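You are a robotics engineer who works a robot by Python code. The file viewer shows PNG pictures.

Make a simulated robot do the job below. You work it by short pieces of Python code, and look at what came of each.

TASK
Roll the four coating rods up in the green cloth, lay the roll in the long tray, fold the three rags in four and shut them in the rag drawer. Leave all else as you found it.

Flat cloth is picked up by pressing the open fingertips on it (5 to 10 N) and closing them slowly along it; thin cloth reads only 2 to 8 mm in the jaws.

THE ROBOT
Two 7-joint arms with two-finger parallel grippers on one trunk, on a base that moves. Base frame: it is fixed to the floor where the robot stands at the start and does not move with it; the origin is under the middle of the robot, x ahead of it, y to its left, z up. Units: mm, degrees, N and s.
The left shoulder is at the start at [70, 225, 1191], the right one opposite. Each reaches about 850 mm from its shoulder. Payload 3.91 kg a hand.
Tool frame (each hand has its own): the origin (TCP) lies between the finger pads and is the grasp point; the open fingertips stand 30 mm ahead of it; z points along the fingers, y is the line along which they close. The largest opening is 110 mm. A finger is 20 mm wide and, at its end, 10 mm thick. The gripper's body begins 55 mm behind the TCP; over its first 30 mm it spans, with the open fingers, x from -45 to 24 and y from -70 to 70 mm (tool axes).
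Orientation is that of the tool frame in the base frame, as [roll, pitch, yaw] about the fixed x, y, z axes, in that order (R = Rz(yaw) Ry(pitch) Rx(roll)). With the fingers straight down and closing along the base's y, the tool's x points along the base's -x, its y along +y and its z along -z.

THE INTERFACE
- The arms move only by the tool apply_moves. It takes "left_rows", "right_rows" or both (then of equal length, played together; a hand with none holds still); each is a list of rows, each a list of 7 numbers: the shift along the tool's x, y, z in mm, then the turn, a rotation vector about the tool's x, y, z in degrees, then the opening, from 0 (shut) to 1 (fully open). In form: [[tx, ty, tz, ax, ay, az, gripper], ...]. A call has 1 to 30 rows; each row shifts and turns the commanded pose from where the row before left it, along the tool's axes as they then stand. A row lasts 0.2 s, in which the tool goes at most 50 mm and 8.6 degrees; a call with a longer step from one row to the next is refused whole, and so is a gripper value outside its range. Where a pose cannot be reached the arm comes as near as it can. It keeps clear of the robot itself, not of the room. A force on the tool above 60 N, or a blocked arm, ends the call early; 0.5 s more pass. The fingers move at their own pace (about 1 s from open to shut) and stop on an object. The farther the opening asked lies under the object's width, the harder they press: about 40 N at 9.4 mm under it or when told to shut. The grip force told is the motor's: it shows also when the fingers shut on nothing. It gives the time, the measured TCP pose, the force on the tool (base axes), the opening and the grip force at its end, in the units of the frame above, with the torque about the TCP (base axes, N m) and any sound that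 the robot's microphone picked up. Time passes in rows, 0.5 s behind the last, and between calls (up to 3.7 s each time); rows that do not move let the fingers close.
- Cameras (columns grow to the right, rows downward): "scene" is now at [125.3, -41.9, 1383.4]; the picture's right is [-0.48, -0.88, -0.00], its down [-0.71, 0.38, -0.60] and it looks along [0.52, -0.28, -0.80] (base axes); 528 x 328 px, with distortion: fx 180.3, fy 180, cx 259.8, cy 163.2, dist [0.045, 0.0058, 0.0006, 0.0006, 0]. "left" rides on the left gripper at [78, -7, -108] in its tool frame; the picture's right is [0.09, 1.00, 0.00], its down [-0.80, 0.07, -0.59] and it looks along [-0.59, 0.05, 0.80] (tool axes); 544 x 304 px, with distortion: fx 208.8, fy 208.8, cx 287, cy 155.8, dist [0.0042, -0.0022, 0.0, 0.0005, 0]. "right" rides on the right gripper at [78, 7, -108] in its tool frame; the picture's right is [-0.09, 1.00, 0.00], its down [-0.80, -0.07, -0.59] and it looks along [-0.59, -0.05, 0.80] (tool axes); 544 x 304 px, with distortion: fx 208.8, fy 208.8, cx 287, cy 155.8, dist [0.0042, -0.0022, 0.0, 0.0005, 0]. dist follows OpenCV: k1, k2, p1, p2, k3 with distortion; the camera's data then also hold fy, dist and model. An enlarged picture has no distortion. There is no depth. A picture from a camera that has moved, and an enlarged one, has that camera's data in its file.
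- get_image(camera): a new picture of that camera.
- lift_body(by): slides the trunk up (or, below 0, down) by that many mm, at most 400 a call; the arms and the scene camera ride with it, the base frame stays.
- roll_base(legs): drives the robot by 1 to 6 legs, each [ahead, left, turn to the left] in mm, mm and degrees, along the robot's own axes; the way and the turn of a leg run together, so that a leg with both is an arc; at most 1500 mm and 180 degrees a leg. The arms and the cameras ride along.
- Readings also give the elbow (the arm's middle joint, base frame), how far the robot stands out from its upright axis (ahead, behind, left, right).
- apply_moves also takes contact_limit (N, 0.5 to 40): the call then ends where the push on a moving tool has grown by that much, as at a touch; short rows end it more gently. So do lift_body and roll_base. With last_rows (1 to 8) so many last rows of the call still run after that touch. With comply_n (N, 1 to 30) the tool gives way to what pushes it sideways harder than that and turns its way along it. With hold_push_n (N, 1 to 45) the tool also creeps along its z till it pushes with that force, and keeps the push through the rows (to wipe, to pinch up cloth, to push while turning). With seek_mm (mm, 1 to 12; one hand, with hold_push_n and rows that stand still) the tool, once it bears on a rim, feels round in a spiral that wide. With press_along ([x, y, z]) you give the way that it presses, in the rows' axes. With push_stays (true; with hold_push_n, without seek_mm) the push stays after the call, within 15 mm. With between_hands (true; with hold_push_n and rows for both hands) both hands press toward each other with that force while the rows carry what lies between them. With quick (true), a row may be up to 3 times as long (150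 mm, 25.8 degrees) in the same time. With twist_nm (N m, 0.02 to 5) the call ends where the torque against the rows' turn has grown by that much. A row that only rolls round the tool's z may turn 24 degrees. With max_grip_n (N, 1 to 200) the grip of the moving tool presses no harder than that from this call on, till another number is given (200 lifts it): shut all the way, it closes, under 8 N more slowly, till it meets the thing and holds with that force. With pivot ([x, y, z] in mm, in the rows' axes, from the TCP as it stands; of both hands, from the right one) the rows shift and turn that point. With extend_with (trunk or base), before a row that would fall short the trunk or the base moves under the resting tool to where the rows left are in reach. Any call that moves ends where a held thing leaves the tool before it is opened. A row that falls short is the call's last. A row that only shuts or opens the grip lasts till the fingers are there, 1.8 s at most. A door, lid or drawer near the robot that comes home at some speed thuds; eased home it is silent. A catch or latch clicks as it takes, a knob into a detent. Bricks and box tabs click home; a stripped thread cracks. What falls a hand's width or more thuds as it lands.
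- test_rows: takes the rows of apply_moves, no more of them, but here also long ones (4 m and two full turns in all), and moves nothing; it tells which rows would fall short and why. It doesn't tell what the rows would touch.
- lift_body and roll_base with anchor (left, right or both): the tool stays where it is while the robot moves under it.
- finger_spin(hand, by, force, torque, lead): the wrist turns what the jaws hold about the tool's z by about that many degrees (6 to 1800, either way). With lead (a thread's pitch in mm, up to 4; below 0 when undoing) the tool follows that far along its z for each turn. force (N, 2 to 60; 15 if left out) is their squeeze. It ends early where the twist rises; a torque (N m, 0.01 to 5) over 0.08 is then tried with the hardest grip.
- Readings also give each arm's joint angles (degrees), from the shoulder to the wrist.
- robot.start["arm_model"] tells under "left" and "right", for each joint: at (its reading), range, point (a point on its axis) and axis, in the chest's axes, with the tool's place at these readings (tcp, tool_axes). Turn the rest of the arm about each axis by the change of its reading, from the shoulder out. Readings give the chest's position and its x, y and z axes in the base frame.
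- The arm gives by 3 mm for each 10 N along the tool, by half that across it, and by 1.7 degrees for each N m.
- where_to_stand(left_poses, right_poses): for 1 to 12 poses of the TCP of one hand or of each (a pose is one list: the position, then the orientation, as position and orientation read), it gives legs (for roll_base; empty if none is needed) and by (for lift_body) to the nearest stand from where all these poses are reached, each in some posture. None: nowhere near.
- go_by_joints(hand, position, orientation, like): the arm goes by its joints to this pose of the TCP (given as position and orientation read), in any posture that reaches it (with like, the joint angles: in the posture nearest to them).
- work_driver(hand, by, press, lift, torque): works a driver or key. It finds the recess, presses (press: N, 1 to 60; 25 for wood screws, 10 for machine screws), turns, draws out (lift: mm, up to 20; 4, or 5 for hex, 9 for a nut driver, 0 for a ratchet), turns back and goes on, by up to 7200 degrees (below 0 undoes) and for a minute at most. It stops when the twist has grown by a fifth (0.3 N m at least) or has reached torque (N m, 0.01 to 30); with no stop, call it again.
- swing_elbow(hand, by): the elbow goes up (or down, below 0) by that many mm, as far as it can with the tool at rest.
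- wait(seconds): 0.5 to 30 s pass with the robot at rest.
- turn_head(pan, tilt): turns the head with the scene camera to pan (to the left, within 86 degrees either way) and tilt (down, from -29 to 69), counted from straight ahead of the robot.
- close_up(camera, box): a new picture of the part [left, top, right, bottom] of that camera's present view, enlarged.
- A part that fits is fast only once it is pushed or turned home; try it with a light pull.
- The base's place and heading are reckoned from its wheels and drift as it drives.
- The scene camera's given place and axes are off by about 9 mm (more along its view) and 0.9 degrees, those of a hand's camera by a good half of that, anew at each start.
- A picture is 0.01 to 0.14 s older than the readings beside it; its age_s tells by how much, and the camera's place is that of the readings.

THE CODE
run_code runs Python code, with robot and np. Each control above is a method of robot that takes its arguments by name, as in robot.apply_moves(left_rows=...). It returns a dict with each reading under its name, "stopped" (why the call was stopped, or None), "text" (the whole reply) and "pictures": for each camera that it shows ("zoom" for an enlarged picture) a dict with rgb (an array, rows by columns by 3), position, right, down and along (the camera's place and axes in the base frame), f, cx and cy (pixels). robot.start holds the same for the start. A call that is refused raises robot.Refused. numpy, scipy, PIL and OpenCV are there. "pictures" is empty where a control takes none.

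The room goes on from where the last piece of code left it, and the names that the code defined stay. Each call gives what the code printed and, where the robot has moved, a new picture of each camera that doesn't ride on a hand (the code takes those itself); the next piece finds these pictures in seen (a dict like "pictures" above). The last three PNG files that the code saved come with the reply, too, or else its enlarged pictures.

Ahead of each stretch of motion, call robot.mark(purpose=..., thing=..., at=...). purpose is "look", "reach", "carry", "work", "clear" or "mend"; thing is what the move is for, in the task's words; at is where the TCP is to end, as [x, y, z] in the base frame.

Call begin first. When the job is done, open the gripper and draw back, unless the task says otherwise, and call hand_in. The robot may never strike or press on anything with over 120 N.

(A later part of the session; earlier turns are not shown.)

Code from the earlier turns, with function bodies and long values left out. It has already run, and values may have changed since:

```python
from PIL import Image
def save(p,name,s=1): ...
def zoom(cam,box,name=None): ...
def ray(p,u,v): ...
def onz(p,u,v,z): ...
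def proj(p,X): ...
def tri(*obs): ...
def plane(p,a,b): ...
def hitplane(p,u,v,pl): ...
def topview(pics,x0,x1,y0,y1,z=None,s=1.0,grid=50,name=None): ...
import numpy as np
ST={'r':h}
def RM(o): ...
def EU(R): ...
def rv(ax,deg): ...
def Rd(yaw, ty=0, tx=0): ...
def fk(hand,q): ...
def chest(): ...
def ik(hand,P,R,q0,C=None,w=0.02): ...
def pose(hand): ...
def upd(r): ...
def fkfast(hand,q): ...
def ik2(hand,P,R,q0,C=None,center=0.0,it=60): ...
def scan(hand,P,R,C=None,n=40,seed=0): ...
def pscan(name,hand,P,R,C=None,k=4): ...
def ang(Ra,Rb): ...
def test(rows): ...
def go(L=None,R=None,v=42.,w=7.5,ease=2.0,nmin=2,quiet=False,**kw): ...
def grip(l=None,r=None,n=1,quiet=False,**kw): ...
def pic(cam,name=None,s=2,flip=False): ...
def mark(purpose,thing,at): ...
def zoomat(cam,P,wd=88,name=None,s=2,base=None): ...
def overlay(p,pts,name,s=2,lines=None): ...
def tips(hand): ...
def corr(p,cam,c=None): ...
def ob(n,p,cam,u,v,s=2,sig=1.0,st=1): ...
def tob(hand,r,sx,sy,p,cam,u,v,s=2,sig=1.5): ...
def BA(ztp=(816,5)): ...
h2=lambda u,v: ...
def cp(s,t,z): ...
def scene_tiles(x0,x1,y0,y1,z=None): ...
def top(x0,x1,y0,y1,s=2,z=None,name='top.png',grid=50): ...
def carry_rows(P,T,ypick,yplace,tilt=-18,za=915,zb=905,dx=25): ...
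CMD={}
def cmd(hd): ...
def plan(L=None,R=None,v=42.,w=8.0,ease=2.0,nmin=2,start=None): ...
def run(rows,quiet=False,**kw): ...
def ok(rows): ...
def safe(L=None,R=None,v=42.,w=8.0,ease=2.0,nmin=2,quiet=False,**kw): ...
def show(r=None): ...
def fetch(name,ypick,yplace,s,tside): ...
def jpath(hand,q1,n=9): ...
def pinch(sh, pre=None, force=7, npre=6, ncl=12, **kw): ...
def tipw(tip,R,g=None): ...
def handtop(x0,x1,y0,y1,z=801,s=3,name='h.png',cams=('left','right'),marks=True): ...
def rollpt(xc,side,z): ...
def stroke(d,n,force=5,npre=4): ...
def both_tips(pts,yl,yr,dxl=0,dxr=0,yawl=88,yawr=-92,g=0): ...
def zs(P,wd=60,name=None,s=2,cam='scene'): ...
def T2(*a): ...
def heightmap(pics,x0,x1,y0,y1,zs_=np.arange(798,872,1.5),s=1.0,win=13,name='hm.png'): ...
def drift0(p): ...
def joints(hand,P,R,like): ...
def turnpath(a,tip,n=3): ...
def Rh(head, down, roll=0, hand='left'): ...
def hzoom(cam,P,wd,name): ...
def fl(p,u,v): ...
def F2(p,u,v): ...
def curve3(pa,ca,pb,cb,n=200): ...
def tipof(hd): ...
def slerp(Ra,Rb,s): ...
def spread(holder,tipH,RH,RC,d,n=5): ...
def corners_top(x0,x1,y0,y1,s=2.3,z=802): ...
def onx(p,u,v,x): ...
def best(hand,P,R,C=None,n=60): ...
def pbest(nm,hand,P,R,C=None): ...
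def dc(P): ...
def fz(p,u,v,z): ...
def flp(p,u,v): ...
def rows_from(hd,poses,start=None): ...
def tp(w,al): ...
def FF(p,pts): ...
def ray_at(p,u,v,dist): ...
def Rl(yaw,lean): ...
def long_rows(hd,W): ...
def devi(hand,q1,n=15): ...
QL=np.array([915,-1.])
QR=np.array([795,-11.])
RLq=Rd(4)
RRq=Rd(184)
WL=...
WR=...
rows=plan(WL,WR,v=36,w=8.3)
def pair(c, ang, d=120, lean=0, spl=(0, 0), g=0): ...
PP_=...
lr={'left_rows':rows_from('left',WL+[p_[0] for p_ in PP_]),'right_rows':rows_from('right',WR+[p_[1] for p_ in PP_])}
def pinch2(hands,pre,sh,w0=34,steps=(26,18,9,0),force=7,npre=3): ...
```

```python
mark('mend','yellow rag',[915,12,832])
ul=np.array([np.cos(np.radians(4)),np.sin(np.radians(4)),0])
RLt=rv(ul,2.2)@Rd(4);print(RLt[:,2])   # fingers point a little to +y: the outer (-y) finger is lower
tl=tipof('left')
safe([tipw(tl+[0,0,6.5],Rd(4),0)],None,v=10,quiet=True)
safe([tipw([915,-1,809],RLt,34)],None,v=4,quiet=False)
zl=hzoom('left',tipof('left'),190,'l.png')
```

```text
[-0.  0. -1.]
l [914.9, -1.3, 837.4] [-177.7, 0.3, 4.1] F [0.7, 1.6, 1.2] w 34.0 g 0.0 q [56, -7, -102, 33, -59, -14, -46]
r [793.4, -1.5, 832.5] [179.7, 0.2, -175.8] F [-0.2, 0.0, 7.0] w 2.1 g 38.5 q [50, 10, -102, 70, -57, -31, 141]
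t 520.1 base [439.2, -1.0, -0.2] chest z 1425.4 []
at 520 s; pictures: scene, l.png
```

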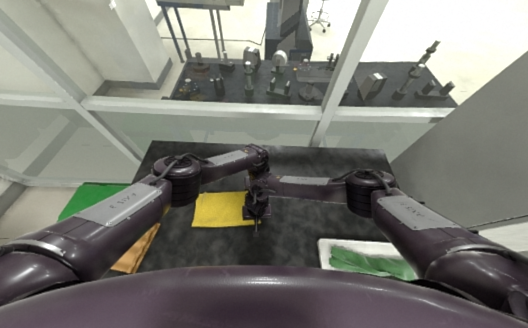

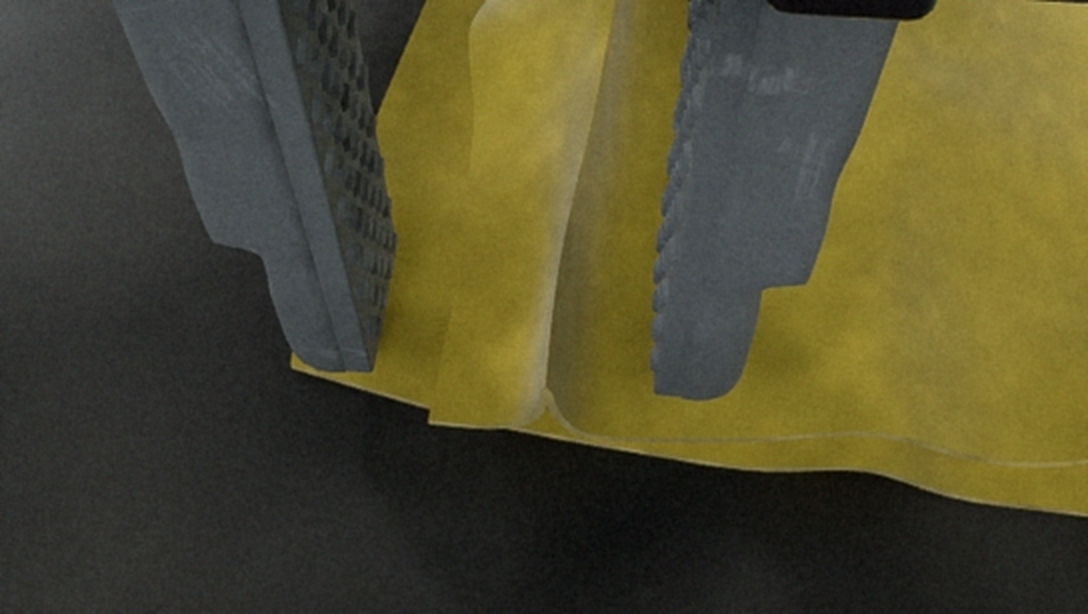

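```python
mark('work','yellow rag',[913,14,832])
pinch2(['left'],[-1.5,0.5,0],[-1,15,0],npre=2)
zl=hzoom('left',tipof('left'),170,'l.png')
```

```text
l [913.6, 13.5, 834.0] [-177.8, -0.1, 4.0] F [-0.6, 1.3, 7.9] w 2.9 g 40.2 q [56, -4, -102, 37, -58, -15, -45]
r [793.5, -1.4, 832.5] [179.7, 0.1, -175.8] F [-1.1, -0.4, 7.7] w 2.1 g 38.1 q [50, 10, -101, 70, -57, -31, 141]
t 522.8 base [439.2, -1.0, -0.2] chest z 1425.4 []
at 523 s; pictures: scene, l.png
```

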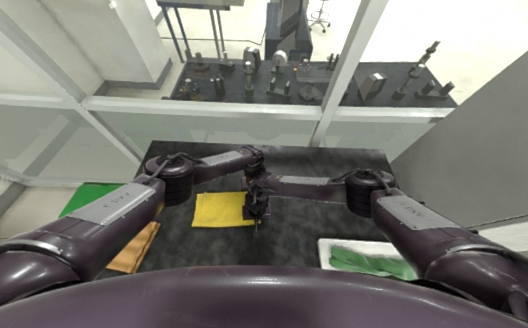

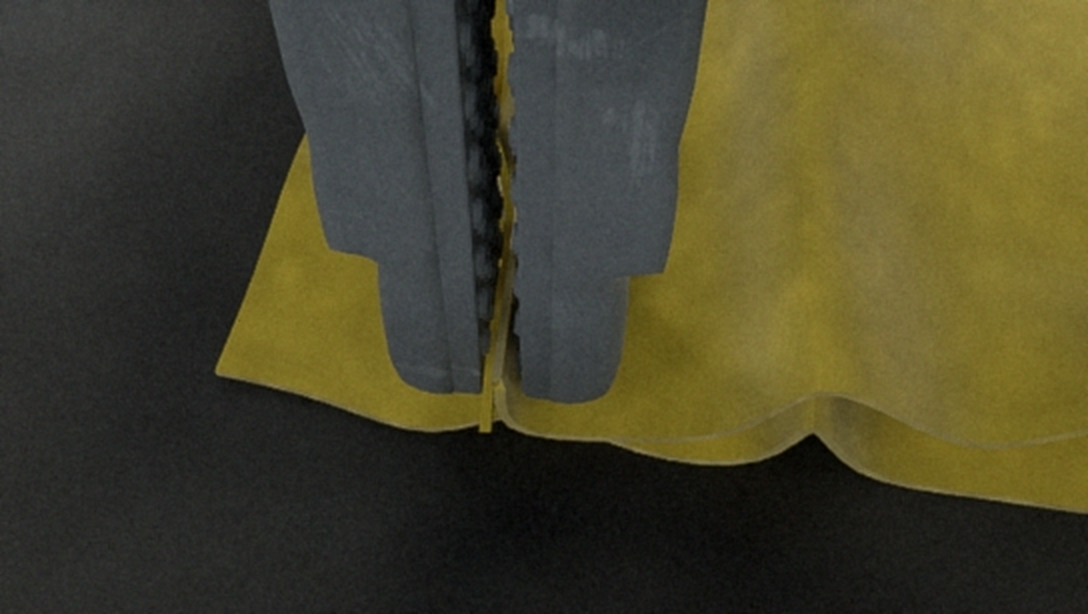

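```python
mark('mend','yellow rag',[912,24,832])
RLt=rv(ul,1.3)@Rd(4)
tl=tipof('left')
safe([tipw(tl+[0,0,4.5],pose('left')[1],0)],None,v=10,quiet=True)
safe([tipw([912,8.5,808],RLt,36)],None,v=3,quiet=False)
zl=hzoom('left',tipof('left'),190,'l.png')
```

```text
l [911.4, 8.4, 837.1] [-178.6, 0.2, 4.1] F [0.2, 1.7, 1.7] w 35.7 g 0.1 q [56, -3, -101, 38, -59, -15, -45]
r [793.6, -1.4, 832.5] [179.7, 0.1, -175.8] F [-1.1, 0.0, 6.8] w 2.1 g 38.8 q [50, 10, -101, 70, -57, -31, 141]
t 524.8 base [439.2, -1.0, -0.2] chest z 1425.4 []
at 525 s; pictures: scene, l.png
```

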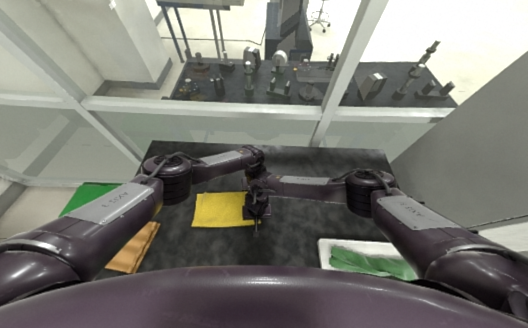

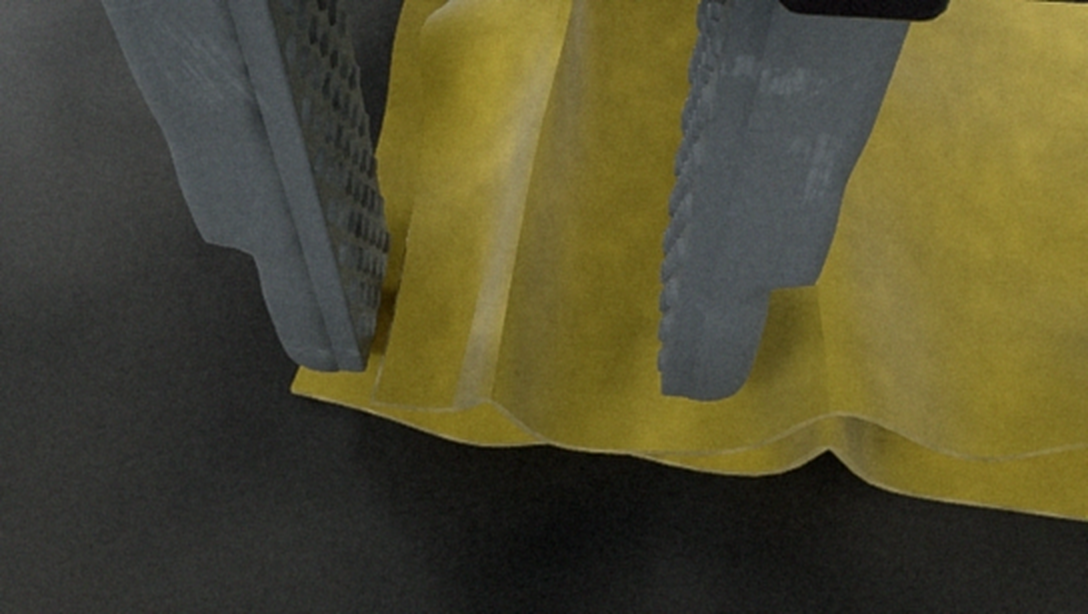

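```python
mark('work','yellow rag',[911,23,832])
P,R=pose('left');sg=np.sign(R[:,0]@ul)
dl=R.T@np.array([-1,15,0.])/4
rr=[[0,0,0,0,0,0,36/110]]*5+[[float(dl[0]),float(dl[1]),0,float(sg*da),0,0,g/110] for g,da in ((28,.2),(20,.4),(10,.6),(0,.5))]+[[0,0,0,0,0,0,0.]]*4
run({'left_rows':rr},hold_push_n=10)
zl=hzoom('left',tipof('left'),170,'l.png')
```

```text
l [910.7, 21.9, 832.3] [-177.3, 0.2, 3.7] F [0.3, -0.4, 10.4] w 3.6 g 40.2 q [56, -3, -102, 38, -59, -16, -46]
r [793.4, -1.3, 832.5] [179.7, 0.2, -175.8] F [-0.4, 0.2, 6.4] w 2.1 g 38.4 q [50, 10, -102, 70, -57, -31, 141]
t 527.5 base [439.2, -1.0, -0.2] chest z 1425.5 []
at 528 s; pictures: scene, l.png
```

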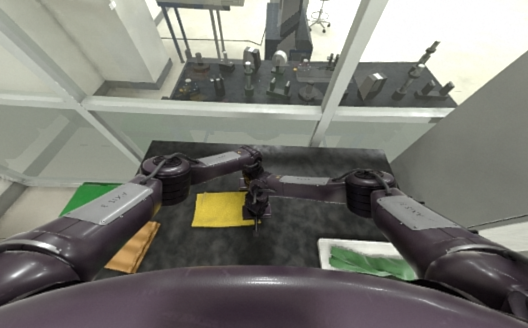

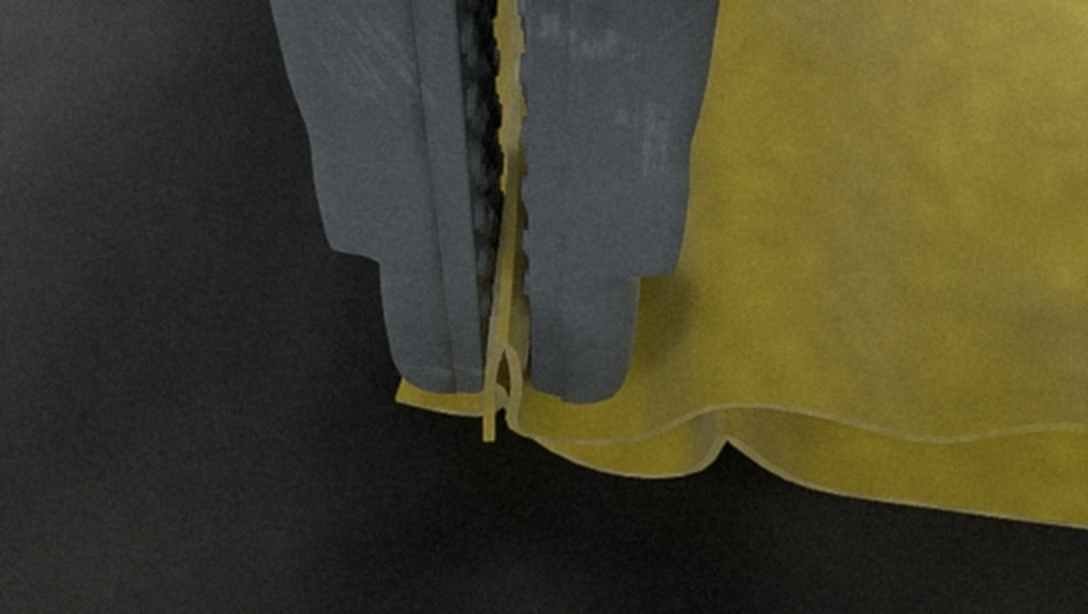

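```python
mark('carry','yellow rag',[860,-60,1168])
tl=tipof('left');tr=tipof('right');print(tl,tr,np.linalg.norm(tl-tr))
safe([tipw([912,20,825],Rd(6),0),tipw([912,28,860],Rd(8),0)],[tipw([793,3,825],Rd(186),0),tipw([793.5,12,860],Rd(188),0)],v=20)
zl=hzoom('left',tipof('left')+[0,20,-20],260,'l.png');zr=hzoom('right',tipof('right')+[0,20,-20],260,'r.png')
```

```text
[910.5  23.3 802.3] [793.5  -1.1 802.5] 119.53655811502448
l [911.6, 29.2, 886.5] [-179.6, 0.0, 8.2] F [0.2, 1.4, 2.3] w 3.6 g 40.2 q [60, 8, -96, 57, -65, -20, -35]
r [793.4, 11.8, 887.1] [-179.8, 0.0, -172.1] F [-0.1, 0.3, -1.1] w 2.1 g 39.0 q [53, 10, -97, 78, -68, -32, 146]
t 529.5 base [439.2, -1.0, -0.2] chest z 1425.4 []
at 530 s; pictures: scene, l.png, r.png
```

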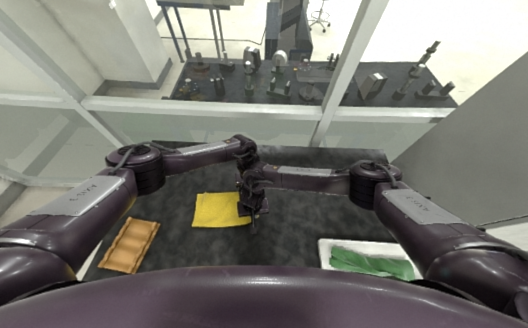

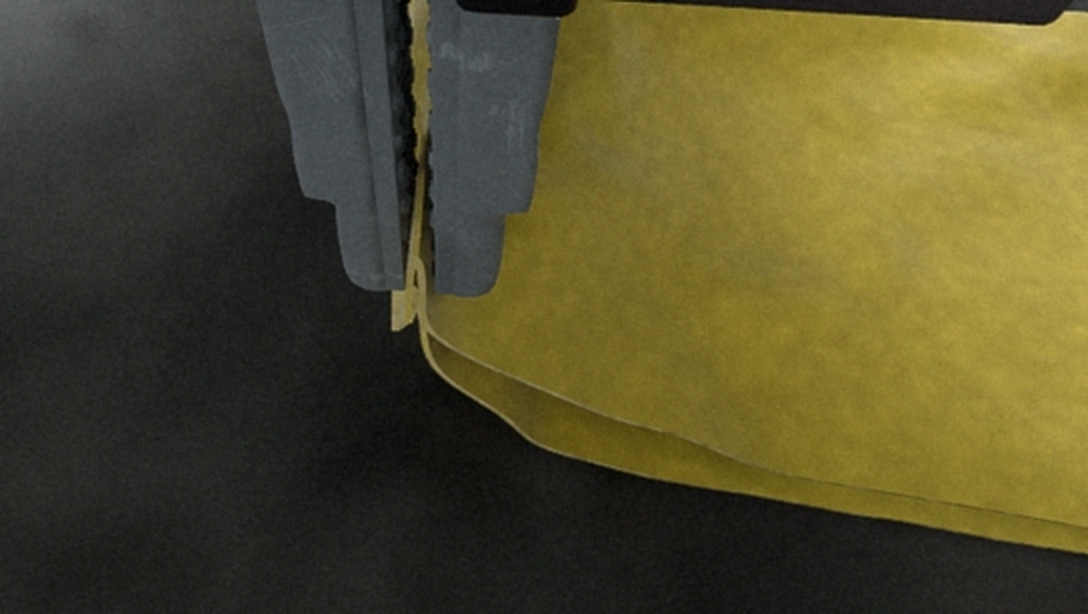

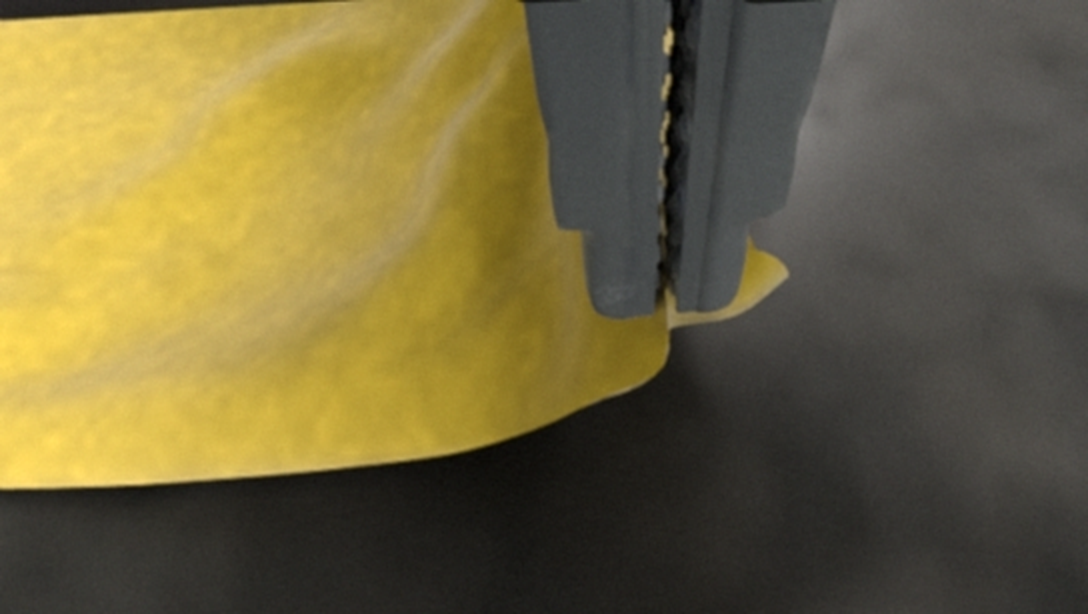

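```python
PP_=[pair([855,55,960],22,118,lean=5),pair([858,70,1050],48,118,lean=12),pair([860,45,1112],72,118,lean=18),pair([860,0,1142],90,118,lean=22)]
rows=plan([p_[0] for p_ in PP_],[p_[1] for p_ in PP_],v=34,w=7.5);print(len(rows['left_rows']),robot.test_rows(**rows)['text'])
if ok(rows):
    run(rows)
    a=zs([860,0,1000],170,'z.png');pl=corr(pic('left','l.png',2,True),'left');pr=corr(pic('right','r.png',2,True),'right')
```

```text
15 every row is in reach
l [849.0, 59.4, 1167.7] [157.9, -0.1, 90.3] F [-0.6, 0.5, 1.9] w 3.6 g 39.7 q [104, 24, -104, 124, -80, -16, 100]
r [849.5, -57.7, 1167.3] [-158.3, -0.4, -90.2] F [0.7, -0.8, -0.9] w 2.1 g 38.9 q [119, 19, -118, 126, -65, -10, 103]
t 533.0 base [439.2, -1.0, -0.2] chest z 1425.1 []
at 534 s; pictures: scene, z.png, l.png, r.png
```

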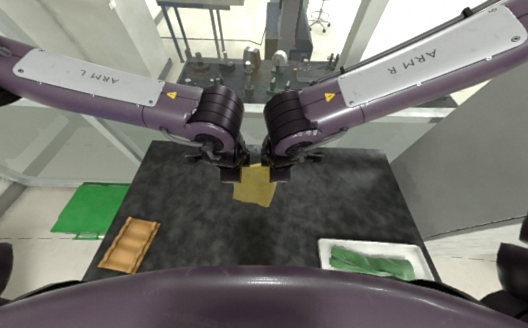

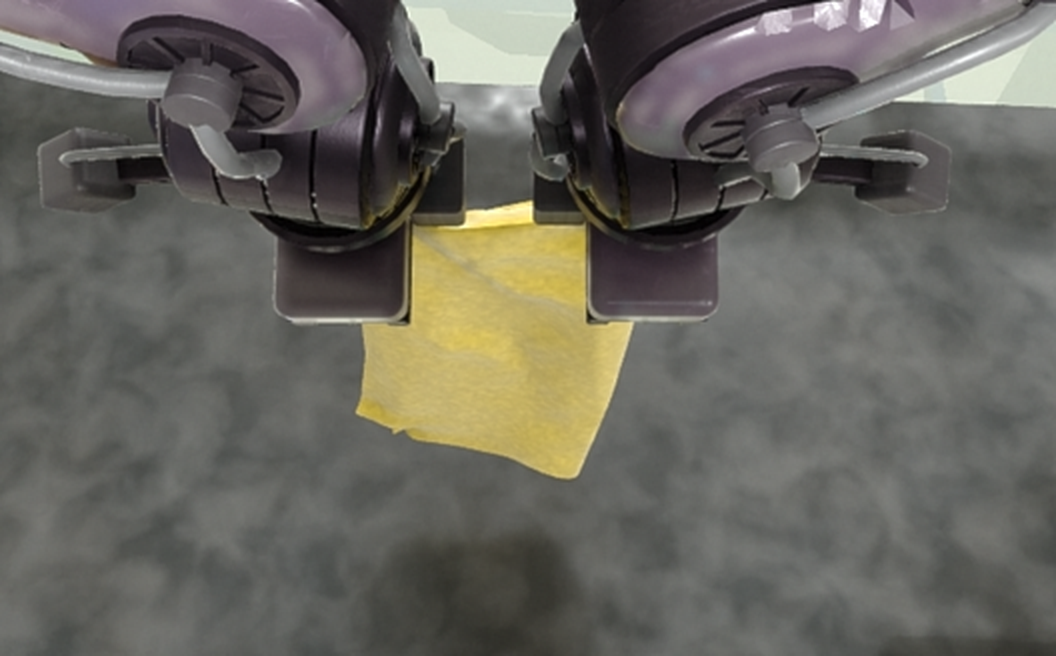

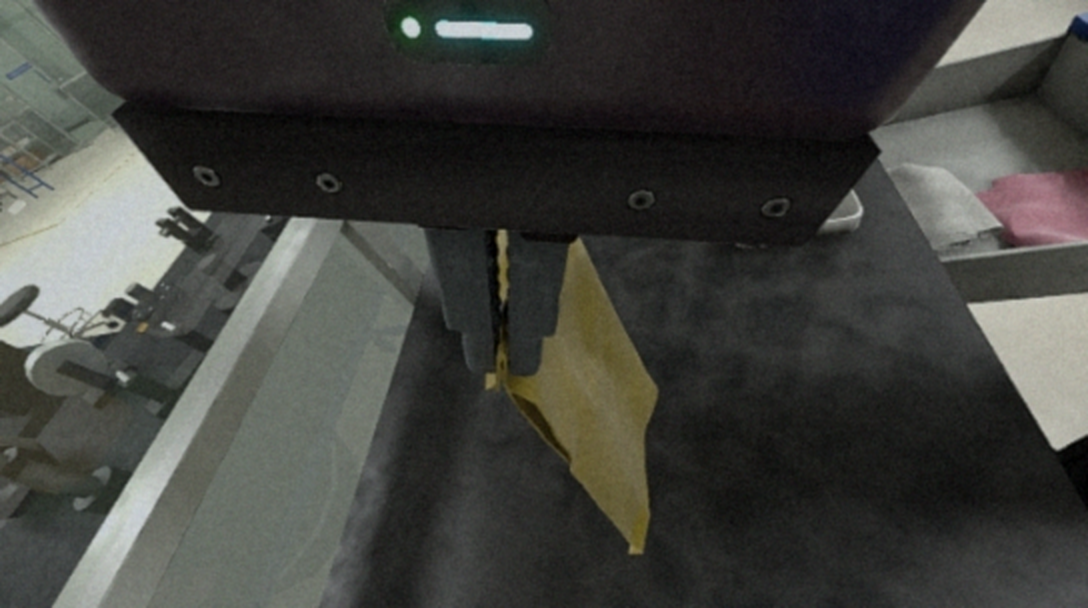

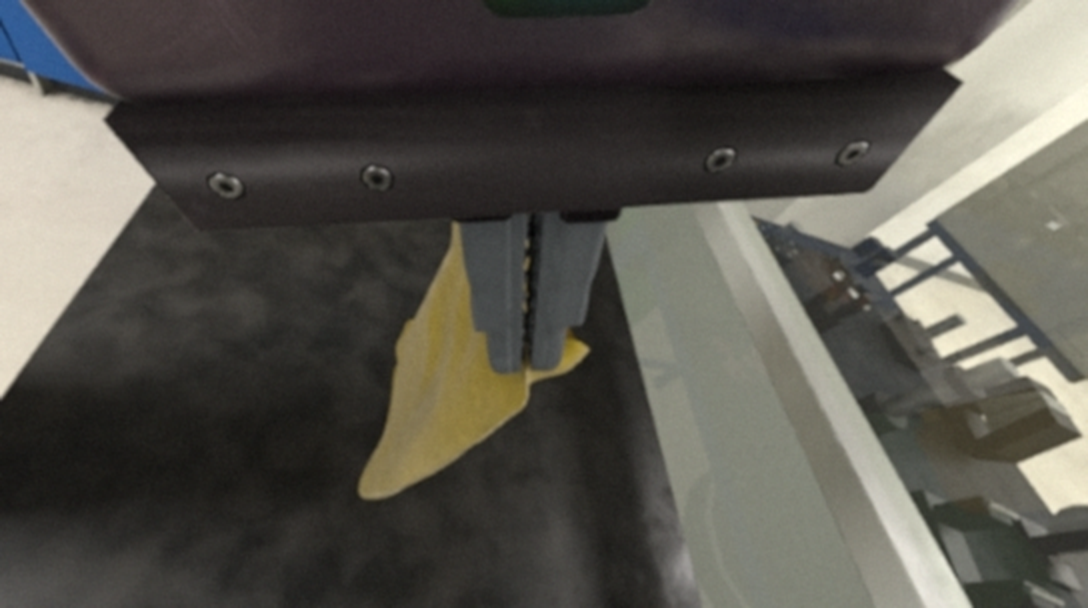

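```python
import inspect
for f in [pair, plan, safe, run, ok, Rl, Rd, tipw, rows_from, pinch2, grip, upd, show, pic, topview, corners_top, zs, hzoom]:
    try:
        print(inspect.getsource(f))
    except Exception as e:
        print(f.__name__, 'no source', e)
show()
```

```text
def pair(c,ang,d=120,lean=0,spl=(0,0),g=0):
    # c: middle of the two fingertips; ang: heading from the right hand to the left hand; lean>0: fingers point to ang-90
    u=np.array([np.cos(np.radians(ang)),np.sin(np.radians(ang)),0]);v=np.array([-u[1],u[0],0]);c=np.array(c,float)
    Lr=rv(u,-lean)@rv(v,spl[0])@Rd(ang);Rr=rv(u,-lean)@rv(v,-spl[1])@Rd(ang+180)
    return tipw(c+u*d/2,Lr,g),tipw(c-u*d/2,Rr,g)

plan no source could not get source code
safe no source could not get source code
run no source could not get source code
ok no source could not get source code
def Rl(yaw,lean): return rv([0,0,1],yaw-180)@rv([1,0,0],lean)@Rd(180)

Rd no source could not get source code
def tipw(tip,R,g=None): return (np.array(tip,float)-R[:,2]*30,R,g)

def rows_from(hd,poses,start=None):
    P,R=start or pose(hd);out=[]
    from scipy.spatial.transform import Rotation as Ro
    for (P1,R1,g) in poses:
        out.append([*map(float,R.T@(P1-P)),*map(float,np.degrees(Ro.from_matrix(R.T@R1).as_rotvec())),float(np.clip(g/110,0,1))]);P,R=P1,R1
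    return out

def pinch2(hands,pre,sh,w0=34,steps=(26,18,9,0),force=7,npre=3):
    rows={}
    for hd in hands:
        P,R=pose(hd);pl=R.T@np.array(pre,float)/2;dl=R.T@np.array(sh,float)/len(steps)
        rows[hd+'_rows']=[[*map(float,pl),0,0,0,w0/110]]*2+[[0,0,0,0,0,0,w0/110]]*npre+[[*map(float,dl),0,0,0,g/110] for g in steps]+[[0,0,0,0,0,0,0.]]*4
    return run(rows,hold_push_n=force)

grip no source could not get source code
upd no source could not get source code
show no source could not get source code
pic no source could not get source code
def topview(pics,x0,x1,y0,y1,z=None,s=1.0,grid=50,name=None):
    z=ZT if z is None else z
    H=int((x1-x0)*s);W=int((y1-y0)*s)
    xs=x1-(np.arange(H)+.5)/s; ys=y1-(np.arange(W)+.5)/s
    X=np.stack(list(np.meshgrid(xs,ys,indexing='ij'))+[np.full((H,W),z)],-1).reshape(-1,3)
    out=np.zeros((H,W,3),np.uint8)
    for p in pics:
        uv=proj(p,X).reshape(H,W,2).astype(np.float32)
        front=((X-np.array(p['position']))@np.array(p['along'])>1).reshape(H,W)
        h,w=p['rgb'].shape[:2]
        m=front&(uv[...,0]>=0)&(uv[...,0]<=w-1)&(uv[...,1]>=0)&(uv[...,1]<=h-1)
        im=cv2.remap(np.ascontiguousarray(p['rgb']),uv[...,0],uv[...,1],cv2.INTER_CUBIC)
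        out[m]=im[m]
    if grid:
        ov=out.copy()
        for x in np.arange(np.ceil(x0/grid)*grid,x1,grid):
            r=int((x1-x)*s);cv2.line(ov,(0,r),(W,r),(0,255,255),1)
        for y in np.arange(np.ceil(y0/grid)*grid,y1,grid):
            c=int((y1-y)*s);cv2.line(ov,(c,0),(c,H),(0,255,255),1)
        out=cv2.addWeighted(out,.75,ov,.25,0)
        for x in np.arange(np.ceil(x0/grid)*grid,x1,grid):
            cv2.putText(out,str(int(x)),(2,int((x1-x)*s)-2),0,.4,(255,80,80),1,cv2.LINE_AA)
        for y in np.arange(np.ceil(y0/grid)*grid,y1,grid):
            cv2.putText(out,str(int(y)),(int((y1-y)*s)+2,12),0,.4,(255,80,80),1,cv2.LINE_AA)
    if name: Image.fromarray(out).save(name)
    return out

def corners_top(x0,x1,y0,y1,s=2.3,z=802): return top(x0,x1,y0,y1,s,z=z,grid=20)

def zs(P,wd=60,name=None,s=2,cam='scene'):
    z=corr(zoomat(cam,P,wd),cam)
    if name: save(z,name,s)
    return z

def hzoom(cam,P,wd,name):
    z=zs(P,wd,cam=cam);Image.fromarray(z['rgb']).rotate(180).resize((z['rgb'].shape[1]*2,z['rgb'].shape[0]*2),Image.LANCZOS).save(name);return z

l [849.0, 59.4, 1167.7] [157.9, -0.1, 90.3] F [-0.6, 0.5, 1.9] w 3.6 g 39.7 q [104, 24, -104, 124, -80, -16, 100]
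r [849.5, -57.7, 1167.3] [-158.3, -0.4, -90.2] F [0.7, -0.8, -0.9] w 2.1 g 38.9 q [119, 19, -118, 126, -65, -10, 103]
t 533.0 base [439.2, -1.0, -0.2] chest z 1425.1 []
at 534 s; pictures: none, as the robot has not moved
```

```python
ps=pic('scene','s.png',2)
pl=pic('left','l.png',2,True)
pr=pic('right','r.png',2,True)
print({k:v for k,v in ST['r'].items() if k not in ('pictures','text')})
print(ST['r']['text'])
```

```text
{'stopped': None, 'time_s': 533.0, 'left_position': [849.0, 59.4, 1167.7], 'left_orientation': [157.9, -0.1, 90.3], 'left_force': [-0.6, 0.5, 1.9], 'left_torque': [-0.13, 0.14, -0.07], 'left_width': 3.6, 'left_gripper_force': 39.7, 'left_joint angles': [103.8, 24.4, -104.5, 124.4, -79.6, -16.5, 99.7], 'left_elbow': [782.0, 332.0, 1487.0], 'right_position': [849.5, -57.7, 1167.3], 'right_orientation': [-158.3, -0.4, -90.2], 'right_force': [0.7, -0.8, -0.9], 'right_torque': [0.16, 0.07, 0.04], 'right_width': 2.1, 'right_gripper_force': 38.9, 'right_joint angles': [118.6, 18.6, -118.5, 125.6, -65.0, -9.6, 103.4], 'right_elbow': [767.0, -304.0, 1556.0], "left joints allow a turn about the tool's z of": [160.0, -70.0], "right joints allow a turn about the tool's z of": [70.0, -160.0], 'trunk travel left (down, up)': [-921.0, 19.0], 'robot x, y, heading': [439.2, -1.0, -0.2], 'stands out': [440.0, 260.0, 400.0, 380.0], 'chest position': [443.3, 0.4, 1425.1], 'chest axes': [[1.0, 0.0007, -0.0039], [-0.0007, 1.0, -0.0004], [0.0039, 0.0004, 1.0]], 'head pan, tilt': [0.0, 57.9]}
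time_s: 533.0
left_position: [849.0, 59.4, 1167.7]
left_orientation: [157.9, -0.1, 90.3]
left_force: [-0.6, 0.5, 1.9]
left_torque: [-0.13, 0.14, -0.07]
left_width: 3.6
left_gripper_force: 39.7
left_joint angles: [103.8, 24.4, -104.5, 124.4, -79.6, -16.5, 99.7]
left_elbow: [782.0, 332.0, 1487.0]
right_position: [849.5, -57.7, 1167.3]
right_orientation: [-158.3, -0.4, -90.2]
right_force: [0.7, -0.8, -0.9]
right_torque: [0.16, 0.07, 0.04]
right_width: 2.1
right_gripper_force: 38.9
right_joint angles: [118.6, 18.6, -118.5, 125.6, -65.0, -9.6, 103.4]
right_elbow: [767.0, -304.0, 1556.0]
left joints allow a turn about the tool's z of: [160.0, -70.0]
right joints allow a turn about the tool's z of: [70.0, -160.0]
trunk travel left (down, up): [-921.0, 19.0]
robot x, y, heading: [439.2, -1.0, -0.2]
stands out: [440.0, 260.0, 400.0, 380.0]
chest position: [443.3, 0.4, 1425.1]
chest axes: [[1.0, 0.0007, -0.0039], [-0.0007, 1.0, -0.0004], [0.0039, 0.0004, 1.0]]
head pan, tilt: [0.0, 57.9]
at 536 s; pictures: s.png, l.png, r.png
```

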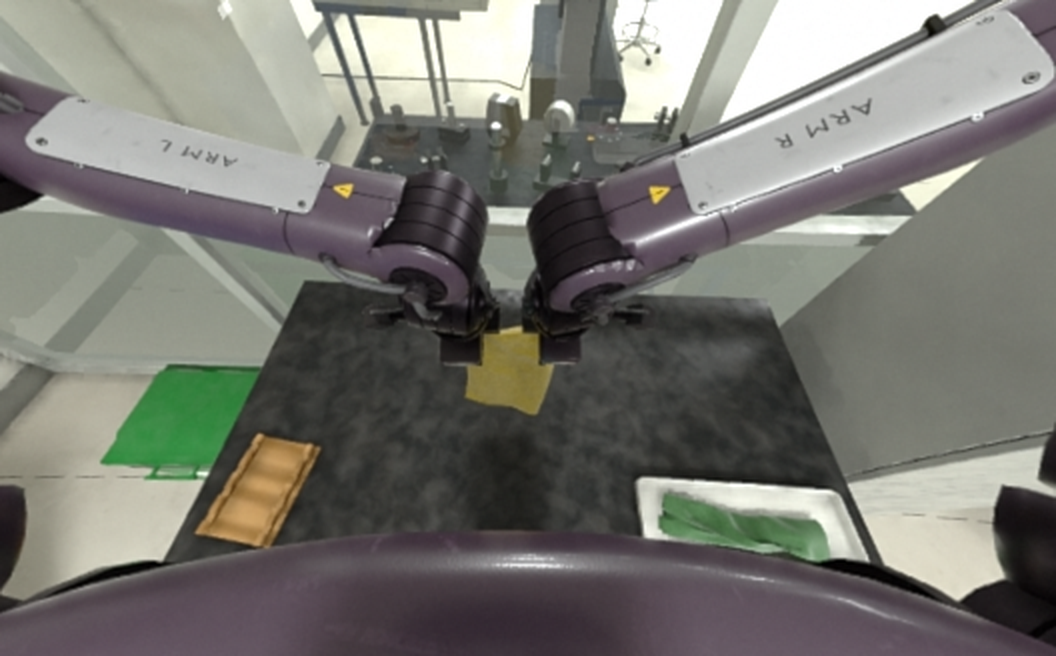

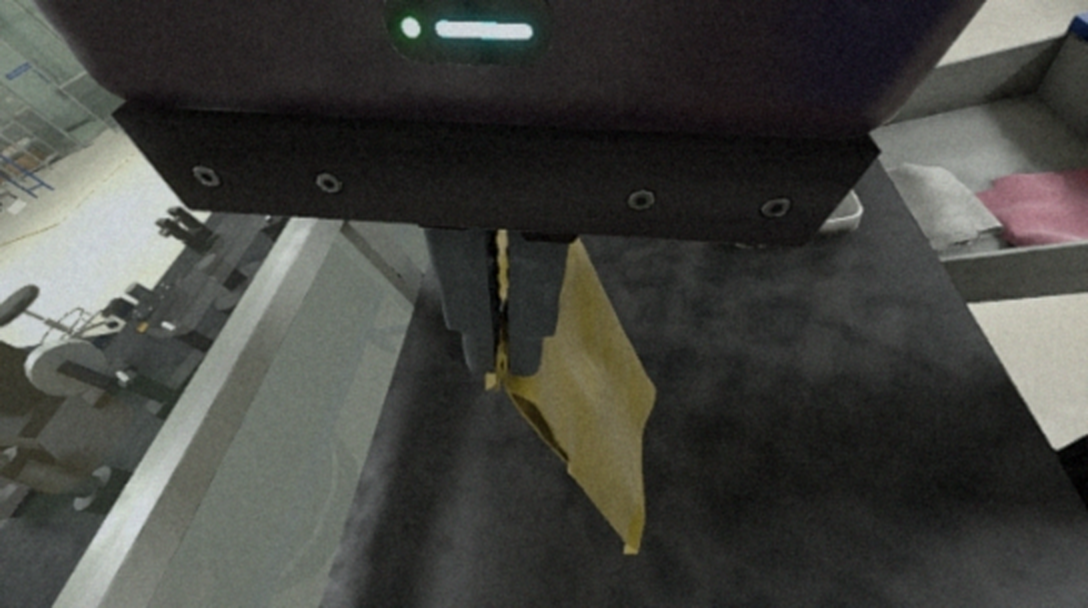

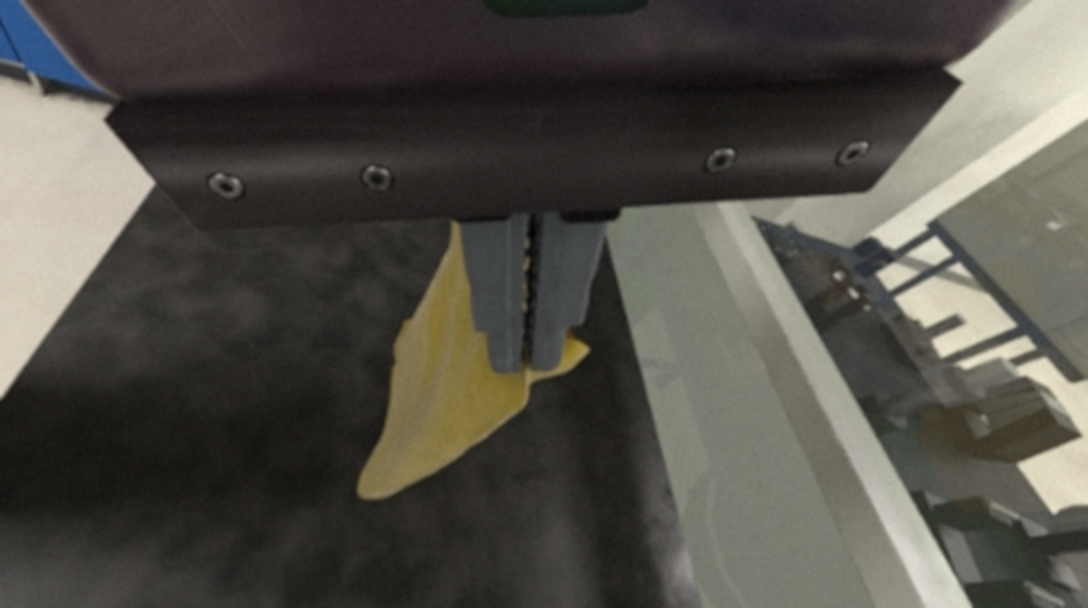

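```python
mark('carry','yellow rag',[325,-520,1167])
r=robot.roll_base(legs=[[-4,-175,-90]]);upd(r);CMD.clear();show()
print(r['text'][:300])
ps=pic('scene','s.png',2)
pl=pic('left','l.png',2,True)
pr=pic('right','r.png',2,True)
```

```text
l [385.0, -521.0, 1167.5] [157.9, 0.0, 0.4] F [1.6, 0.6, 0.7] w 3.6 g 40.6 q [104, 24, -104, 125, -80, -17, 100]
r [267.5, -522.3, 1167.6] [-158.3, -0.4, 179.8] F [-0.3, -0.7, 0.1] w 2.1 g 38.2 q [119, 19, -118, 126, -65, -10, 103]
t 540.2 base [329.6, -109.2, -89.9] chest z 1425.1 []
time_s: 540.2
left_position: [385.0, -521.0, 1167.5]
left_orientation: [157.9, 0.0, 0.4]
left_force: [1.6, 0.6, 0.7]
left_torque: [0.12, 0.15, 0.12]
left_width: 3.6
left_gripper_force: 40.6
left_joint angles: [103.7, 24.5, -104.4, 124.6, -79.7, -16.6, 100.0]
left_elbow: [657.0, -454.0, 1487.0]
right
at 540 s; pictures: scene, s.png, l.png, r.png
```

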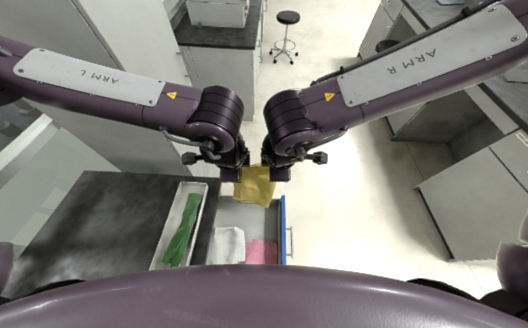

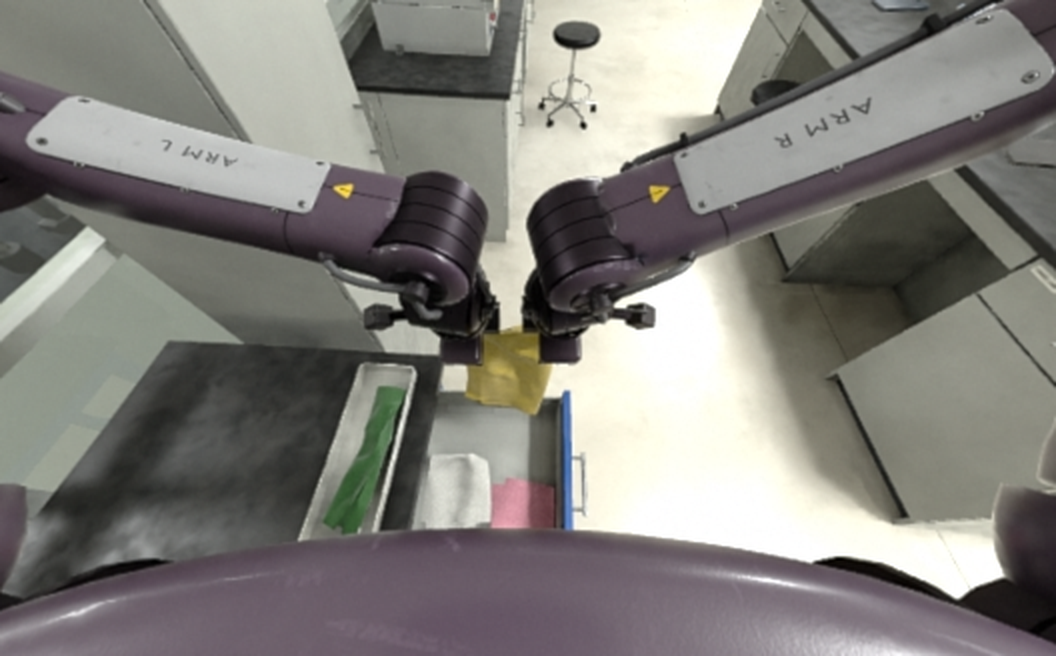

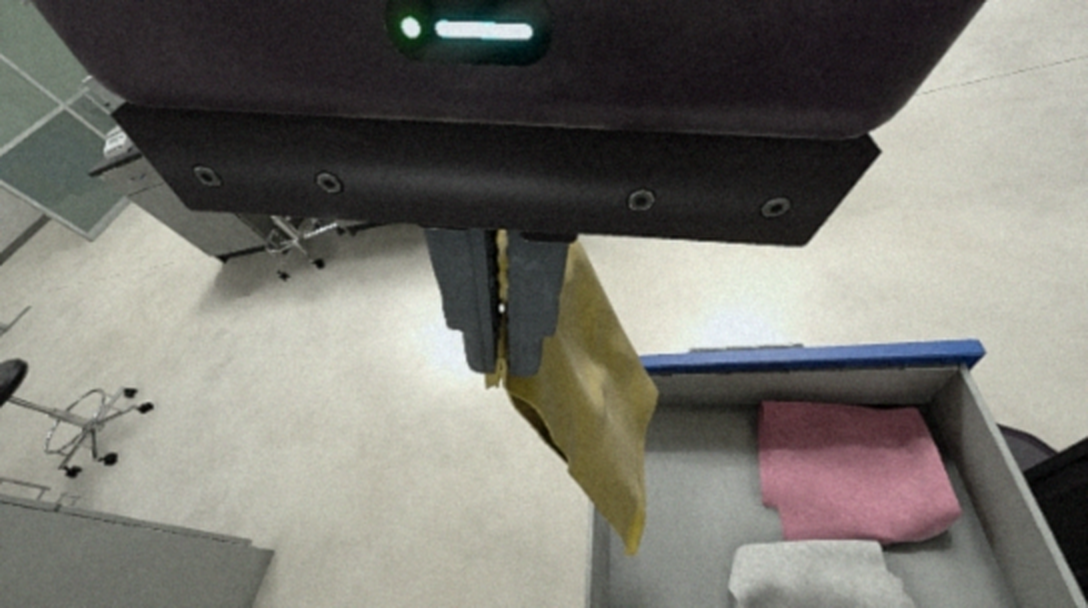

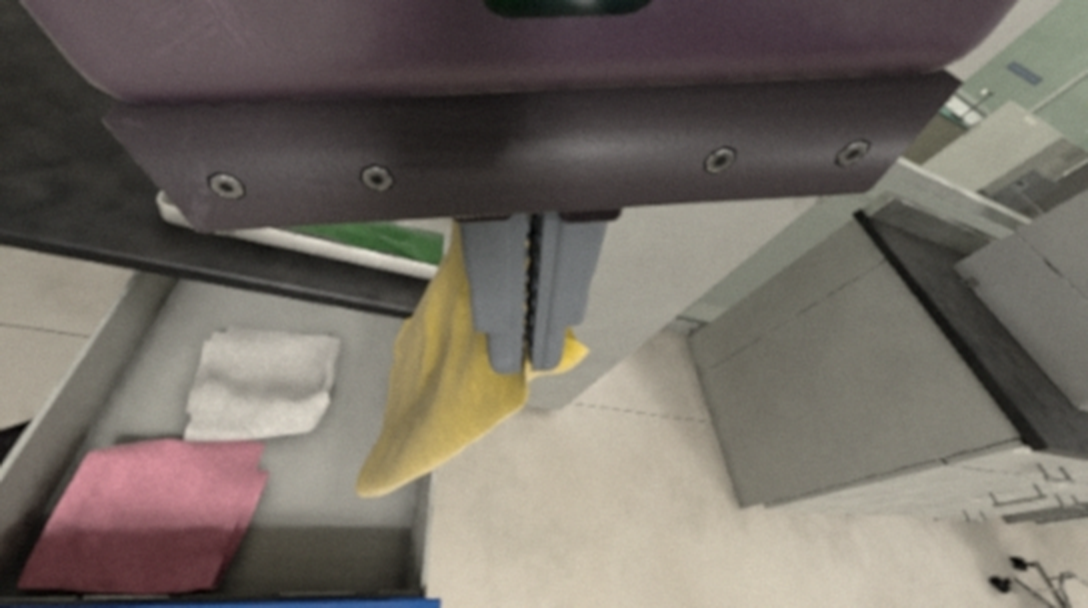

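```python
a=topview([ps],120,620,-680,-160,z=750,s=1.0,grid=50)
b=topview([pl],120,620,-680,-160,z=750,s=1.0,grid=50)
c=topview([pr],120,620,-680,-160,z=750,s=1.0,grid=50)
a2=topview([ps],120,620,-680,-160,z=662,s=1.0,grid=50)
b2=topview([pl],120,620,-680,-160,z=662,s=1.0,grid=50)
c2=topview([pr],120,620,-680,-160,z=662,s=1.0,grid=50)
Image.fromarray(np.vstack([np.hstack([a,b,c]),np.hstack([a2,b2,c2])])).save('t.png')
z=zs([340,-480,700],330,'z.png',2)
```

```text
at 540 s; pictures: t.png, z.png
```

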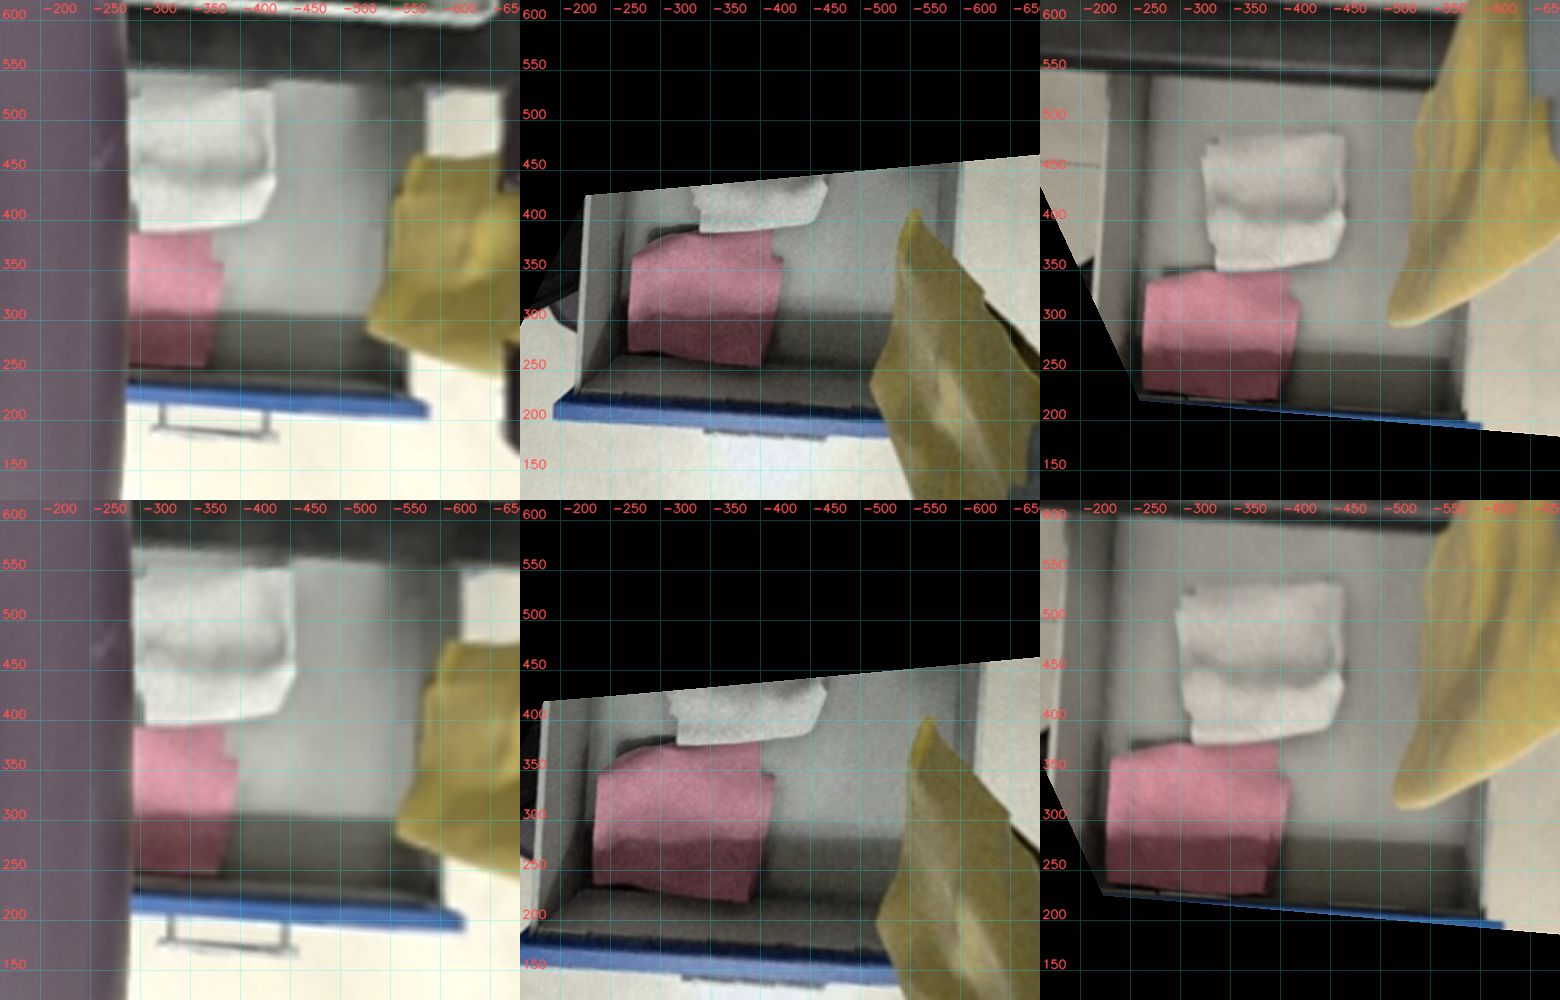

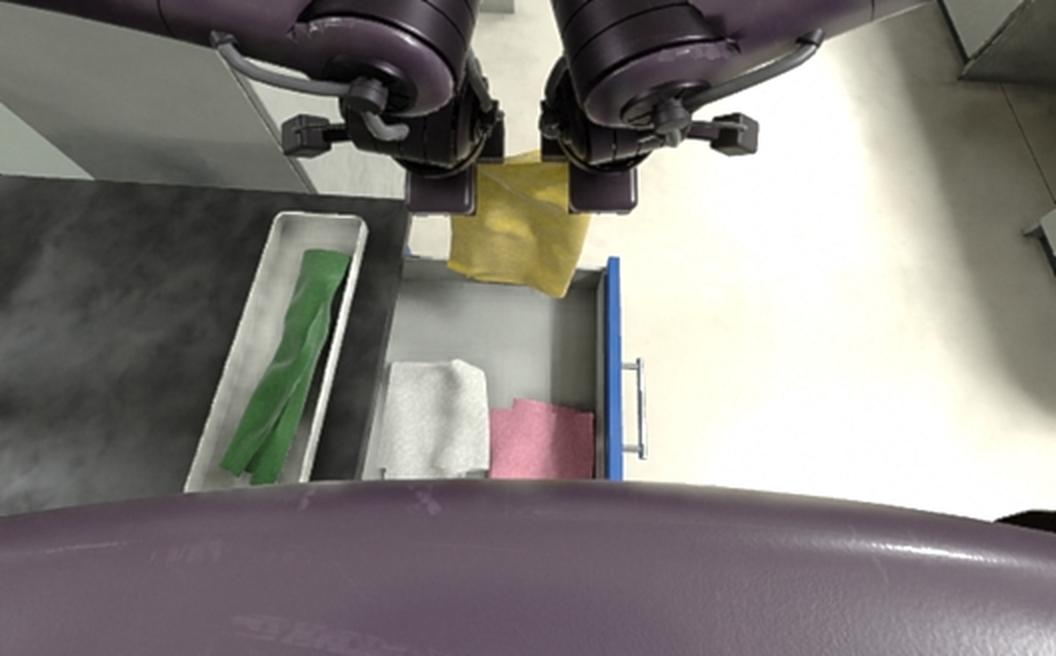

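```python
print('open corner',T2(F2(pl,632,552),F2(pr,400,335)))
print('crease corner',T2(F2(pl,655,392),F2(pr,365,495)))
print('plate top corner near (left wall)',fz(pl,978,341,770),fz(pl,985,352,770), fz(pl,965,366,750))
print('plate far end',fz(pr,440,600,770))
print('far wall rim',fz(pl,590,520,750),fz(pl,586,600,750),fz(pl,596,520,750),fz(pr,432,480,750),fz(pr,425,590,750))
zl=hzoom('left',[330,-530,800],330,'l.png');zr=hzoom('right',[330,-530,800],330,'r.png')
z=zs([325,-530,950],130,'z.png',2)
```

```text
open corner (array([ 421.8, -528.8,  880.7]), [4.5, 4.5])
crease corner (array([ 275.7, -508.2,  843.1]), [2.1, 2.1])
plate top corner near (left wall) [ 212.7 -204.7  770. ] [ 224.9 -204.8  770. ] [ 228.8 -214.9  750. ]
plate far end [ 195.1 -597.2  770. ]
far wall rim [ 380.5 -597.4  750. ] [ 453.2 -602.5  750. ] [ 380.3 -590.7  750. ] [ 309.9 -590.9  750. ] [ 204.9 -586.5  750. ]
at 540 s; pictures: l.png, r.png, z.png
```

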